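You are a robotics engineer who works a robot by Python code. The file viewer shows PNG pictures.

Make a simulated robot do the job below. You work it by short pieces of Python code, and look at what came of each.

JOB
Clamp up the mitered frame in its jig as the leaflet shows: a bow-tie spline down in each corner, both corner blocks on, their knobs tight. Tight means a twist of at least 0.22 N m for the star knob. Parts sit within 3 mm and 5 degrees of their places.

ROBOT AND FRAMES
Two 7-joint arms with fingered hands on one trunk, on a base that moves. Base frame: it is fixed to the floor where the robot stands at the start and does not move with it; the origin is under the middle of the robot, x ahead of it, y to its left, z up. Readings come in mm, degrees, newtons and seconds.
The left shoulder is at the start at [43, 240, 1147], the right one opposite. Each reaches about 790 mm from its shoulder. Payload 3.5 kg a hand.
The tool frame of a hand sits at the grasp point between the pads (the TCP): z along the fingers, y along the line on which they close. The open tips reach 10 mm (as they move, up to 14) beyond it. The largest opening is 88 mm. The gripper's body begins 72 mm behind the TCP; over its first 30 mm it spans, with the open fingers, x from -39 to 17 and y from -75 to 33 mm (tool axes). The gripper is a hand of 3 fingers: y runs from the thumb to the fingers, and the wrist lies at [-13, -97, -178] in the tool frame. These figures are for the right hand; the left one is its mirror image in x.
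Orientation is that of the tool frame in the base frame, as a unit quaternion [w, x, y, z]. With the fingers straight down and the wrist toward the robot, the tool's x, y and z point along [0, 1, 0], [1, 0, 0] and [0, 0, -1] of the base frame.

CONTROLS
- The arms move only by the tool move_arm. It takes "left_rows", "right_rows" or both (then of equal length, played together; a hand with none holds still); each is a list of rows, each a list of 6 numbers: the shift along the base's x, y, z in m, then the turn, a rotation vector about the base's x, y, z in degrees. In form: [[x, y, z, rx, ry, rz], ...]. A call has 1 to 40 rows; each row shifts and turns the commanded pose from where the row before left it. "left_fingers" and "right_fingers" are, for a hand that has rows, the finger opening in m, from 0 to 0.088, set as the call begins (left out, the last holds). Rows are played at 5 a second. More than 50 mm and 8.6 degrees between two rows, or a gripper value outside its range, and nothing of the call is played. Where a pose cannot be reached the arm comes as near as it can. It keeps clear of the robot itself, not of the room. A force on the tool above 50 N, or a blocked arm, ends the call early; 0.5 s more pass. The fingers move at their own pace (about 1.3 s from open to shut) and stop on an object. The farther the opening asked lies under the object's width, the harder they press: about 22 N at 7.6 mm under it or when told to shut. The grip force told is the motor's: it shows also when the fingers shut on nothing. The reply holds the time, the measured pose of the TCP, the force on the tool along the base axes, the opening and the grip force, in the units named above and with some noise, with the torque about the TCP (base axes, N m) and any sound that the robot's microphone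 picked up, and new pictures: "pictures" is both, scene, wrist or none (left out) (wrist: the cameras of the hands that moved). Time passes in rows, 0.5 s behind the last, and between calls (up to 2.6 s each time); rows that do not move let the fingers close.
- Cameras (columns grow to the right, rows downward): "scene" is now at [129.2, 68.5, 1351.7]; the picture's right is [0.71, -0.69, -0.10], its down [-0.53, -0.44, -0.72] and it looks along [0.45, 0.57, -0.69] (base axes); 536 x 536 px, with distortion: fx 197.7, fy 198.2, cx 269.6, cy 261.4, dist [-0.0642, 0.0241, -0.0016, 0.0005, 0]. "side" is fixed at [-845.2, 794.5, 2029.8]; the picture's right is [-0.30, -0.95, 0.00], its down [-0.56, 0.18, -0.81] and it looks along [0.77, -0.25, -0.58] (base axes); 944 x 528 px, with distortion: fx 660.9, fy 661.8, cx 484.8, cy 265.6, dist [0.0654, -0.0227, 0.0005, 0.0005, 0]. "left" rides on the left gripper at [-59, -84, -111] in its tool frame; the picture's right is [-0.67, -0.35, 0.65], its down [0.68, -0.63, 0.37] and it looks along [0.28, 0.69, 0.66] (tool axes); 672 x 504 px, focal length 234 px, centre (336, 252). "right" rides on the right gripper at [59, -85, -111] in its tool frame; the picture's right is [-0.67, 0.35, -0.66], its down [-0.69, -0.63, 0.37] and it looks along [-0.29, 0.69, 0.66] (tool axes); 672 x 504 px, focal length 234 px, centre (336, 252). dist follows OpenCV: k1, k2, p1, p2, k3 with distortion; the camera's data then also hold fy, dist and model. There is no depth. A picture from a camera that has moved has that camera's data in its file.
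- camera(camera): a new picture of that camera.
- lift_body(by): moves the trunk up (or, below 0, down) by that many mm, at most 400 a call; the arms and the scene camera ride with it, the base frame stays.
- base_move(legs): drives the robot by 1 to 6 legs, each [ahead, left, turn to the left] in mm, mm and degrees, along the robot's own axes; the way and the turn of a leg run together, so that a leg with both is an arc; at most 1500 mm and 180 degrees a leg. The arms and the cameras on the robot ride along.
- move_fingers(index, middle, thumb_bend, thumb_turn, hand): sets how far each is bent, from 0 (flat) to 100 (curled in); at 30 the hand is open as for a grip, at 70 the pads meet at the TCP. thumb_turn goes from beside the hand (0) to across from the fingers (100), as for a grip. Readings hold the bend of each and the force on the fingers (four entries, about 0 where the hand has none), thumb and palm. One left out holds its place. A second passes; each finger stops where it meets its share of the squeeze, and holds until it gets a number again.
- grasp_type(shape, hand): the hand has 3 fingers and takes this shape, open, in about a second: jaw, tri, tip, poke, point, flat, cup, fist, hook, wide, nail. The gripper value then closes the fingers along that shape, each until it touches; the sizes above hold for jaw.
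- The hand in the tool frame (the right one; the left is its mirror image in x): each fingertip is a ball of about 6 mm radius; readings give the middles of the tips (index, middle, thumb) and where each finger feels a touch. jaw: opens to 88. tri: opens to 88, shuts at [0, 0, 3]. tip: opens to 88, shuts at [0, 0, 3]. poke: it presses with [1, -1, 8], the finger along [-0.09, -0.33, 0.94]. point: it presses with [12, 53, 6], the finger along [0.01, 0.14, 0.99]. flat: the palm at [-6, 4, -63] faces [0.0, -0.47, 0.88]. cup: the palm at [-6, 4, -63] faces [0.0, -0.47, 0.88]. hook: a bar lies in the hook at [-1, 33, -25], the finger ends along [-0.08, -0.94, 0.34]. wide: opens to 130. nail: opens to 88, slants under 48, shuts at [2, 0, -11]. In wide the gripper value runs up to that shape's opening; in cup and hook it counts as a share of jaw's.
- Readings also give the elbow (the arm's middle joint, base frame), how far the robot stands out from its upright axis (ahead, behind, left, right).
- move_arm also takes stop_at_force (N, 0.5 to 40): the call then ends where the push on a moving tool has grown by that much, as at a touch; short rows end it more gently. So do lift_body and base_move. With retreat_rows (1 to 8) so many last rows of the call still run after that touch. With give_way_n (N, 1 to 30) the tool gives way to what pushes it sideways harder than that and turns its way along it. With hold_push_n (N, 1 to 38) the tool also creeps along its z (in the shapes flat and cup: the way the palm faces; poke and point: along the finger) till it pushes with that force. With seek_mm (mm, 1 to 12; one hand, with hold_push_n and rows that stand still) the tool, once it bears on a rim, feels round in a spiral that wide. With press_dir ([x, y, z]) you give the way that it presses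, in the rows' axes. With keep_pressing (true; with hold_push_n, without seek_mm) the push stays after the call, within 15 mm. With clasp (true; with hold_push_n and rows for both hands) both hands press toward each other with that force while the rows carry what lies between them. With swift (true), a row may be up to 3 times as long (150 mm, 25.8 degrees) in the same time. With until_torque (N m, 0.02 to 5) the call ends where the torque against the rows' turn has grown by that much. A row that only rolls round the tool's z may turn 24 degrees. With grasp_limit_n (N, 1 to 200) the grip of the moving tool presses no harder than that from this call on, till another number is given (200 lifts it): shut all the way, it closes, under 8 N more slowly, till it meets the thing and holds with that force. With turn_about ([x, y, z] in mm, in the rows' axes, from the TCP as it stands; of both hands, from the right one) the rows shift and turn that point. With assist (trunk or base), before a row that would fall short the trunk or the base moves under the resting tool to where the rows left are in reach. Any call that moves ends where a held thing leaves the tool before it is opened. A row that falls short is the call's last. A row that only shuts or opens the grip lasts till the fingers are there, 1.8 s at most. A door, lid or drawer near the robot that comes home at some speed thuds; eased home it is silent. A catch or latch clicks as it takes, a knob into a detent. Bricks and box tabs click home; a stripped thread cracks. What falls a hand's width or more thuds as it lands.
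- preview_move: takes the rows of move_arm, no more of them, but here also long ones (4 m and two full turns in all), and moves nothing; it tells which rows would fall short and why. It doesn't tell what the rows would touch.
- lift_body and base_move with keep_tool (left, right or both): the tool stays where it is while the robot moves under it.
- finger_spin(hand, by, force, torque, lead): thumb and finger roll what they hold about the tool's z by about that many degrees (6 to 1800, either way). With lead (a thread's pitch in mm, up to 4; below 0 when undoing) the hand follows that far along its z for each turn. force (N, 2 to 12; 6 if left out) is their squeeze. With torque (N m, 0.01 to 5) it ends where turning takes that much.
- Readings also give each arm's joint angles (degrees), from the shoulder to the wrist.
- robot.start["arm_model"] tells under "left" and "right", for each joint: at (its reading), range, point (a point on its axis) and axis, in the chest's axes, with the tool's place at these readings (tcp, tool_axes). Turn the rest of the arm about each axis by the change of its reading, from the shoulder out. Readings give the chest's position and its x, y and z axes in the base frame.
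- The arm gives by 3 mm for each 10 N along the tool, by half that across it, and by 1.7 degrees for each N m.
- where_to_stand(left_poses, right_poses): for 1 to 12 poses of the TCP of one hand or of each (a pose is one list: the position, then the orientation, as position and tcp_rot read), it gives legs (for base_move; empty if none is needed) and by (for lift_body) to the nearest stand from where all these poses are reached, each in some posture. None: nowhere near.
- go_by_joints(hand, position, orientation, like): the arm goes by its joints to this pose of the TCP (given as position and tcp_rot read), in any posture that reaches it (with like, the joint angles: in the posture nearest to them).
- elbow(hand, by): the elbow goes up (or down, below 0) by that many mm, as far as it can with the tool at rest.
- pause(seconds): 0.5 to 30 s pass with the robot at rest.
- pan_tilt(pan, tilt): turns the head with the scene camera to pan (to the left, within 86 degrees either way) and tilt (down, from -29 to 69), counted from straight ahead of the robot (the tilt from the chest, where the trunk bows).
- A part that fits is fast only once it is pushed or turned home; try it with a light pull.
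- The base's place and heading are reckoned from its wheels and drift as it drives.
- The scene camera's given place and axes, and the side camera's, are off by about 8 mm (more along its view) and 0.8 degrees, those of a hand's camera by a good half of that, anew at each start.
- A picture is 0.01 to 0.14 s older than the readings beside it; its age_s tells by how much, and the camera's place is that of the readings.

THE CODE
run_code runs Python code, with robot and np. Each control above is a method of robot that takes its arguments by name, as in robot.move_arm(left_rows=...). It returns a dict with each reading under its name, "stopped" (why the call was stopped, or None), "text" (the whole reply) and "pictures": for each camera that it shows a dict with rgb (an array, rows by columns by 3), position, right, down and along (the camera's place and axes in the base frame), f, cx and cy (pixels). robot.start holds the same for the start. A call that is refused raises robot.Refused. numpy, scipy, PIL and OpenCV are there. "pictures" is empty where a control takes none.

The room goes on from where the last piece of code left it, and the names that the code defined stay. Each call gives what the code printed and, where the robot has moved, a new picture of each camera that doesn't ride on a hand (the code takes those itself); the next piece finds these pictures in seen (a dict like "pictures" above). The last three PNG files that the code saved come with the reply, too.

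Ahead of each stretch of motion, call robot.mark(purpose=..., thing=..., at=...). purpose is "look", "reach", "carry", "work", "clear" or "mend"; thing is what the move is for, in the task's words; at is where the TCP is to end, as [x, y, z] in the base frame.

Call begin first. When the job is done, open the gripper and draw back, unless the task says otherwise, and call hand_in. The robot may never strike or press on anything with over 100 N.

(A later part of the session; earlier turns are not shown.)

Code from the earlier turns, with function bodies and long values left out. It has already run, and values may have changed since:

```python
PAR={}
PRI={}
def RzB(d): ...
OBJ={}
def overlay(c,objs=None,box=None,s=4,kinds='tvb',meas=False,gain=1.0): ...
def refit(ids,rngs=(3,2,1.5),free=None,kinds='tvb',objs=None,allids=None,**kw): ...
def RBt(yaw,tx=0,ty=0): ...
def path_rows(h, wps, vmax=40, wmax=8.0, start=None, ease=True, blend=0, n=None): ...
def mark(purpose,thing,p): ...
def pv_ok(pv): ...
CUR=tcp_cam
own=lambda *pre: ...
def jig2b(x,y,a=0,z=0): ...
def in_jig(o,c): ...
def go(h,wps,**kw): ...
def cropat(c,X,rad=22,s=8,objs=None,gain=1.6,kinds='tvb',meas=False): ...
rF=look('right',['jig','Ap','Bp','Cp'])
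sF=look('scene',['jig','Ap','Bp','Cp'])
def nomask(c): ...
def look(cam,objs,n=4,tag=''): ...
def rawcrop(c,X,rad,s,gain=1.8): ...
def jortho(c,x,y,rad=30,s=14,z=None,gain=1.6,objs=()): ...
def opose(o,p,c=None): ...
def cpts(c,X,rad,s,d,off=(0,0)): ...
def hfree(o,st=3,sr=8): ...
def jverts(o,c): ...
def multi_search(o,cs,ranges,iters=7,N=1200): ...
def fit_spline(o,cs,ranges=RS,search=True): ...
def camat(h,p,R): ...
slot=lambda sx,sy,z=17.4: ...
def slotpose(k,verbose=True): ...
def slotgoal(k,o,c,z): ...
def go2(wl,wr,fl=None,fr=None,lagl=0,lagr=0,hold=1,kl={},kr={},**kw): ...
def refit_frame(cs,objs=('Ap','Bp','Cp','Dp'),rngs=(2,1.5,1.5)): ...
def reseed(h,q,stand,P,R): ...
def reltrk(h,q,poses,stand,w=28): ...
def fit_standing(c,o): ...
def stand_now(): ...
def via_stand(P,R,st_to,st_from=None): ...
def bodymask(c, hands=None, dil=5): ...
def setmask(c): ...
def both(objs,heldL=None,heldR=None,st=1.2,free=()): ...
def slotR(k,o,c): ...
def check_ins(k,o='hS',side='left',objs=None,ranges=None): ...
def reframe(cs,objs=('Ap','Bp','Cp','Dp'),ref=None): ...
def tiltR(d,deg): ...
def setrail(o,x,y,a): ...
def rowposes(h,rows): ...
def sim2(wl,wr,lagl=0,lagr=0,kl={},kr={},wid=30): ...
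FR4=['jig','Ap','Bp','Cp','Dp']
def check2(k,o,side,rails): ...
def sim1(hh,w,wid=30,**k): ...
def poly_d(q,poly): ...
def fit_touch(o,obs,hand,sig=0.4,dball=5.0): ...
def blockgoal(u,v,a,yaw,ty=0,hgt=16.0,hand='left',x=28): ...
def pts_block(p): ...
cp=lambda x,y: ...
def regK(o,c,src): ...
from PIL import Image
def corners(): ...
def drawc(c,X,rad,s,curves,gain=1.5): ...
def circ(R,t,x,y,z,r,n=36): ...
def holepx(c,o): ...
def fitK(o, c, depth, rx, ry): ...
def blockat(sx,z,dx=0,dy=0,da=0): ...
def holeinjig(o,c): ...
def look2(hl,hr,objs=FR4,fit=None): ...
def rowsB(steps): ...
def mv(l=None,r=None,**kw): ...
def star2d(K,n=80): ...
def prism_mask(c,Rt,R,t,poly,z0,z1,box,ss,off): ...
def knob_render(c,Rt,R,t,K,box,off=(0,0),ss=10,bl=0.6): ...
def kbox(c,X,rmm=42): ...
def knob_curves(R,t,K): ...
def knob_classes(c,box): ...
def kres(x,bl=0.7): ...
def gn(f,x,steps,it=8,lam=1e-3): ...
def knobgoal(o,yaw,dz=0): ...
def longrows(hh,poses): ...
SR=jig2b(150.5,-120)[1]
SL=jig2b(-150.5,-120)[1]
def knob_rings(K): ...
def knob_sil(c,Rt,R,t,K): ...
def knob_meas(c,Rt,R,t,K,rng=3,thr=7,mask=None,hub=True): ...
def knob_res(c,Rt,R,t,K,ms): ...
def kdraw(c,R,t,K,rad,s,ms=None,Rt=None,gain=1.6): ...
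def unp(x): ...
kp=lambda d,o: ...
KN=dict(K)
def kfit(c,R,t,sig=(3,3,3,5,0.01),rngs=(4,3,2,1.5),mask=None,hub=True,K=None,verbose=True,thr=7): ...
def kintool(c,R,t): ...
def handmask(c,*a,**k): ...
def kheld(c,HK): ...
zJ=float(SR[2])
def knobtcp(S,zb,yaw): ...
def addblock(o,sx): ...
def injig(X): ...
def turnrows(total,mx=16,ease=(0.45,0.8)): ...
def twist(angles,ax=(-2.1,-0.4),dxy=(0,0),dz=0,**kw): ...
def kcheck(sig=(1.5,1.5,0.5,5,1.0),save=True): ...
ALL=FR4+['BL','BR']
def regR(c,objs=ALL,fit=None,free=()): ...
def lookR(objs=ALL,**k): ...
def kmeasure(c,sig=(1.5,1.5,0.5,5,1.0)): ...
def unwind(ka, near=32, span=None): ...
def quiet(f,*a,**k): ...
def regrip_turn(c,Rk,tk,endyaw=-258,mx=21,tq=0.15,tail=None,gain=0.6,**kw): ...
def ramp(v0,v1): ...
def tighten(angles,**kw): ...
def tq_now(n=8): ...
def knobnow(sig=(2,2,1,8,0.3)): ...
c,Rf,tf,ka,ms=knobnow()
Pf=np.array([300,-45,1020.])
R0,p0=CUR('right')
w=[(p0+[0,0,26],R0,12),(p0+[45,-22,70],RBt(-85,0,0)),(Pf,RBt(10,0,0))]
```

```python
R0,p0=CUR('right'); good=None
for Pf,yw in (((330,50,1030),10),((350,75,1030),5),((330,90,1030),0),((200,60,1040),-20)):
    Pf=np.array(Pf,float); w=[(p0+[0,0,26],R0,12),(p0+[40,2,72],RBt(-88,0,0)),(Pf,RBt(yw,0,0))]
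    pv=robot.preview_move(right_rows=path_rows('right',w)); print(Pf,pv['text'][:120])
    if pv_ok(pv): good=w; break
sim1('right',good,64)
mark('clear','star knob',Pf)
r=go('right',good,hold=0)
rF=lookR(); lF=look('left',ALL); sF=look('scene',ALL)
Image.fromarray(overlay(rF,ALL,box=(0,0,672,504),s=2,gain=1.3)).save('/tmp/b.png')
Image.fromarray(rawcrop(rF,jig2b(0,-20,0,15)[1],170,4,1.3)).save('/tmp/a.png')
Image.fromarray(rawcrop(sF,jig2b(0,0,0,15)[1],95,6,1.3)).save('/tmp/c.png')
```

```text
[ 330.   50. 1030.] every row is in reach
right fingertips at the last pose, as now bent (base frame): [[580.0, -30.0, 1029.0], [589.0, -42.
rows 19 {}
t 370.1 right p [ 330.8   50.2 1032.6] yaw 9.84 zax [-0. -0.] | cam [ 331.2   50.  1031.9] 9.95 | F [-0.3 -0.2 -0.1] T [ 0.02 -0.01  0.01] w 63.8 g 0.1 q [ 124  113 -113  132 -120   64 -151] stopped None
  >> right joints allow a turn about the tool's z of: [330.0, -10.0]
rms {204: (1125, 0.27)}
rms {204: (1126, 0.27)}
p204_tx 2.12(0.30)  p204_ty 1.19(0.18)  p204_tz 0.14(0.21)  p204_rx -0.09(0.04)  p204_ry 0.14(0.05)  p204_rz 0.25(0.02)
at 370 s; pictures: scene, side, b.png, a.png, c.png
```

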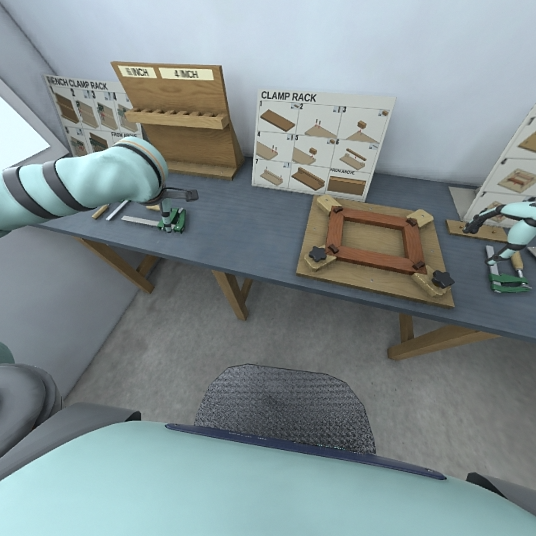

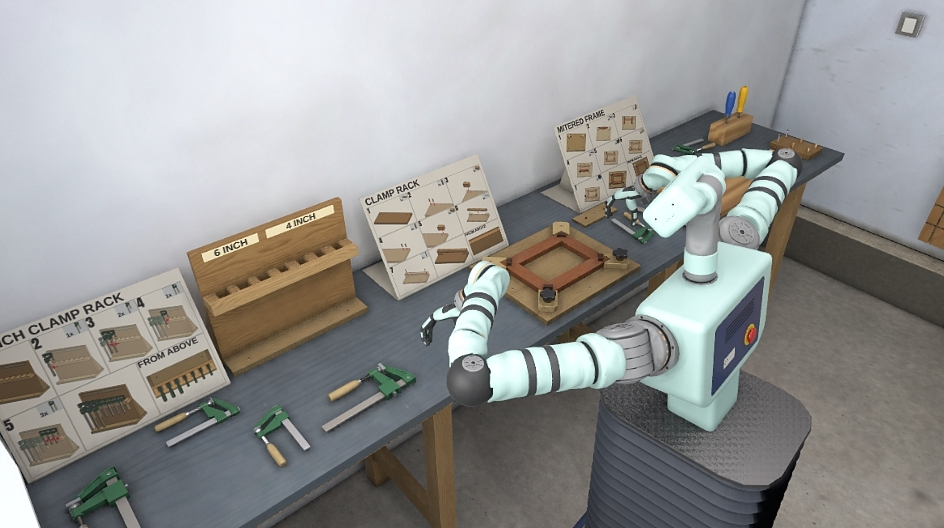

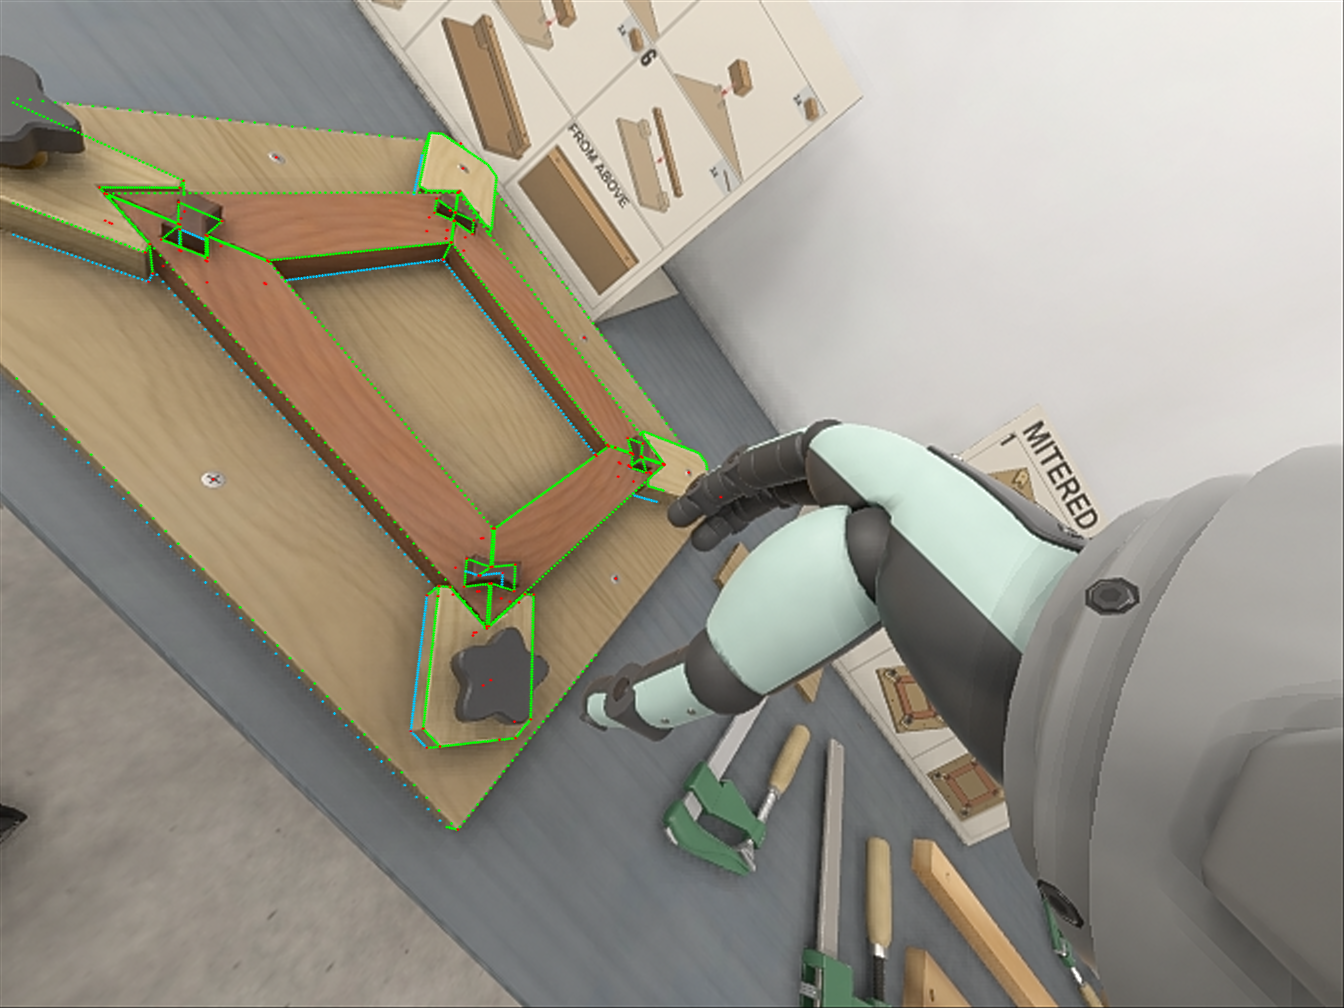

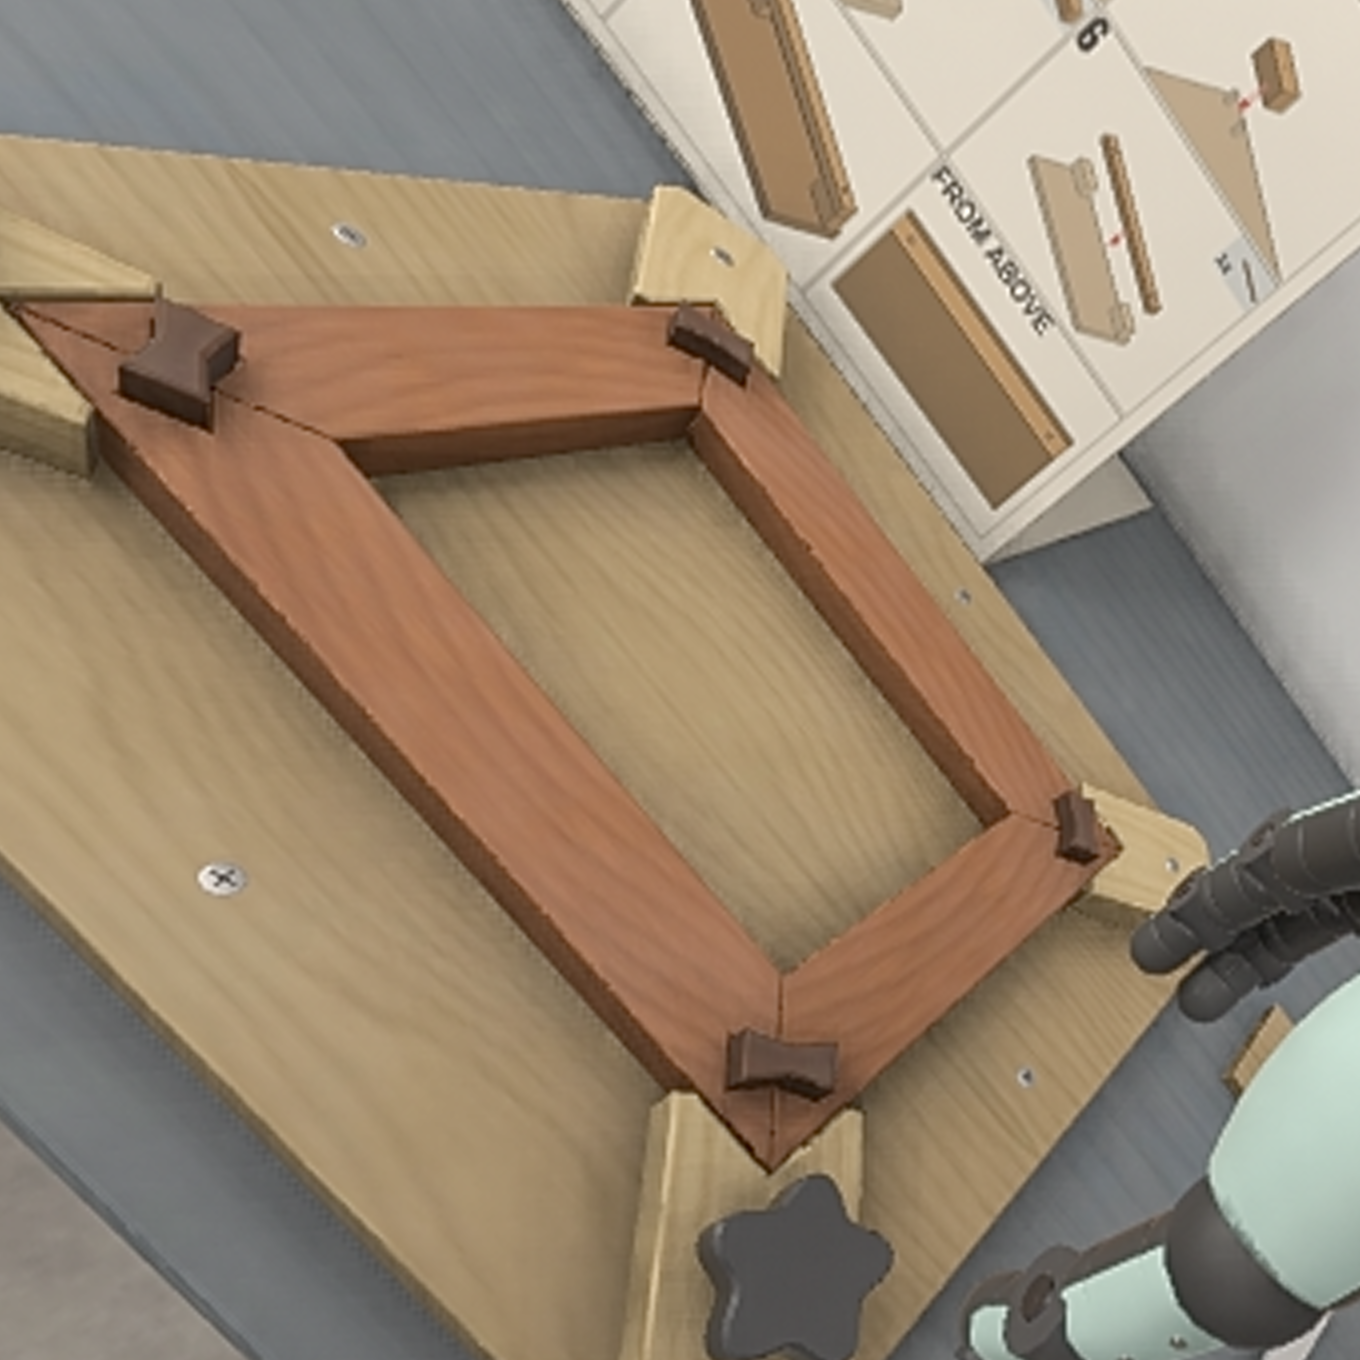

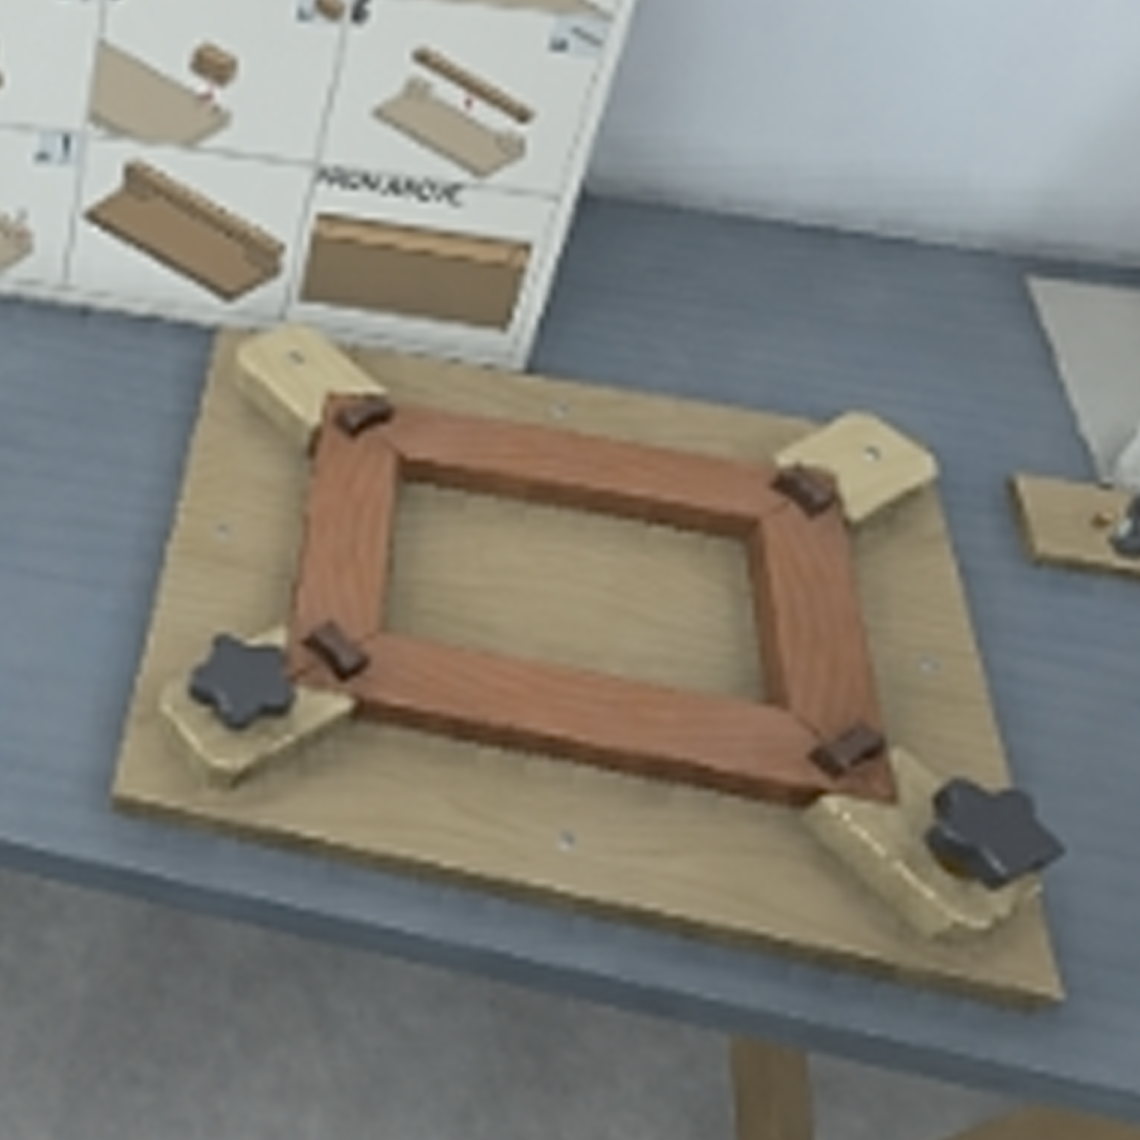

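```python
for o in ('BL','BR'):
    for k,sg in (('u',1.5),('v',1.5),('a',3)): PRI[o+'_'+k]=(PAR[o+'_'+k],sg)
for o in FR4[1:]:
    for k,sg in (('u',1.5),('v',1.5),('a',1)): PRI[o+'_'+k]=(PAR[o+'_'+k],sg)
i=rF['id']
refit([i],(2,1.5),free=own('p%d_'%i,'BL_','BR_','Ap_','Bp_','Cp_','Dp_'),extra=False)
for o in FR4[1:]+['BL','BR']: print(o,in_jig(o,rF))
ims=[]
for S in (SL,SR):
    Rk_,tk_,ms=kfit(rF,RzB(54),np.array([S[0],S[1],zJ+19.5]),sig=(0.4,0.4,2,8,0.3),rngs=(3,2,1.5),hub=False); print('knob',injig(tk_),'angle %.1f'%(np.degrees(np.arctan2(Rk_[1,0],Rk_[0,0]))%72)); ims.append(kdraw(rF,Rk_,tk_,KN,45,5,ms))
for o in ('P1','P2','P3','P4'):
    print(o,in_jig(o,rF),'height %.1f'%OBJ[o]['shape'](PAR)[0][2])
rF['objs']=ALL+['P1','P2','P3','P4']; nomask(rF)
sp=[cropat(rF,opose(o,PAR)[1]+[0,0,22],25,9,[o],gain=1.6) for o in ('P1','P2','P3','P4')]
Image.fromarray(np.vstack([np.hstack(sp),np.hstack(ims+[ims[0]*0]*2)])).save('/tmp/a.png')
```

```text
rms {204: (1134, 0.21)}
Ap pos [ -1.81 101.04   0.  ] yaw 0.07 tilt [0. 0.]
Bp pos [130.52   1.7    0.  ] yaw -89.66 tilt [0. 0.]
Cp pos [-130.63    0.25    0.  ] yaw 89.94 tilt [0. 0.]
Dp pos [  0.46 -98.71   0.  ] yaw -179.87 tilt [0. 0.]
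BL pos [-131.59 -100.89    0.  ] yaw -134.77 tilt [0. 0.]
BR pos [ 131.2  -100.85    0.  ] yaw -44.83 tilt [0. 0.]
kfit n 47 rms 0.18 x [ 0.47  0.52  0.53 -0.04  0.09  0.26] sd [0.62 0.29 0.62 0.44 0.31 0.38]
knob [-150.12 -119.45   20.03] angle 54.0
kfit n 117 rms 0.16 x [-0.51 -0.16  1.85  0.99  0.05  0.01] sd [0.11 0.16 0.42 0.22 0.29 0.28]
knob [ 149.99 -120.14   21.35] angle 55.0
P1 pos [-109.12  -79.38    0.  ] yaw -44.29 tilt [0. 0.] height 26.6
P2 pos [110.06 -79.58   0.  ] yaw -135.56 tilt [0. 0.] height 26.6
P3 pos [-109.99   80.48    0.  ] yaw 44.88 tilt [0. 0.] height 26.6
P4 pos [110.22  80.95   0.  ] yaw 136.26 tilt [0. 0.] height 26.6
at 370 s; pictures: a.png
```

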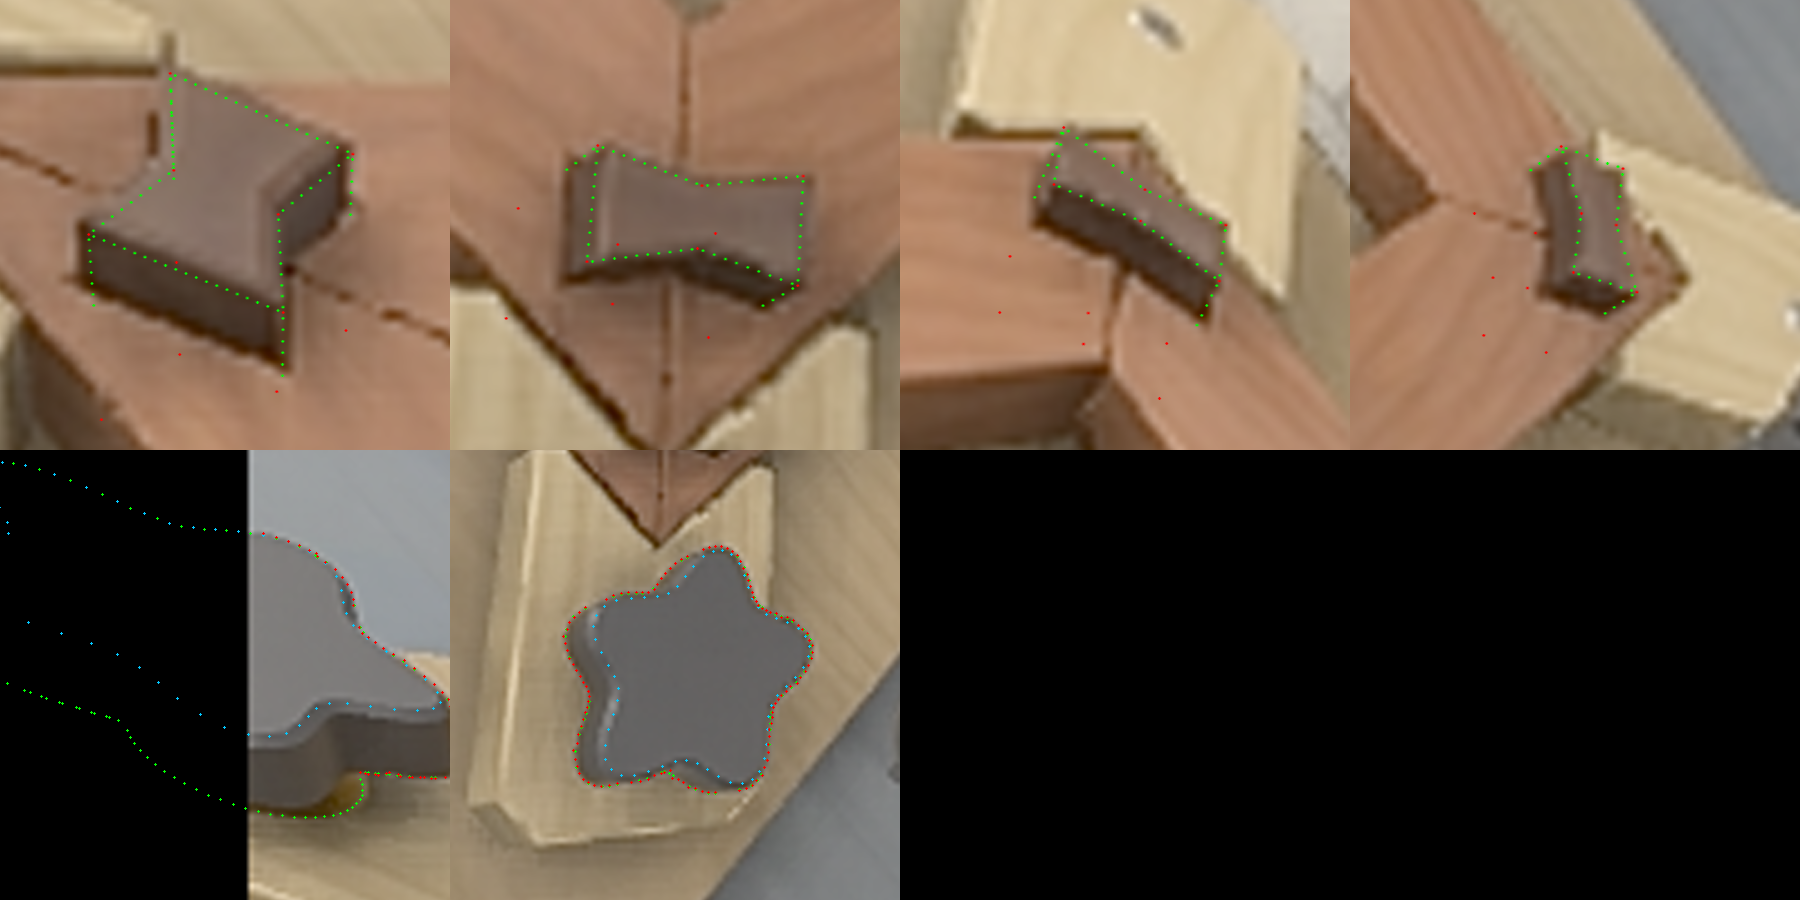

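Request:
hand_in()

```text
Handed in.
```

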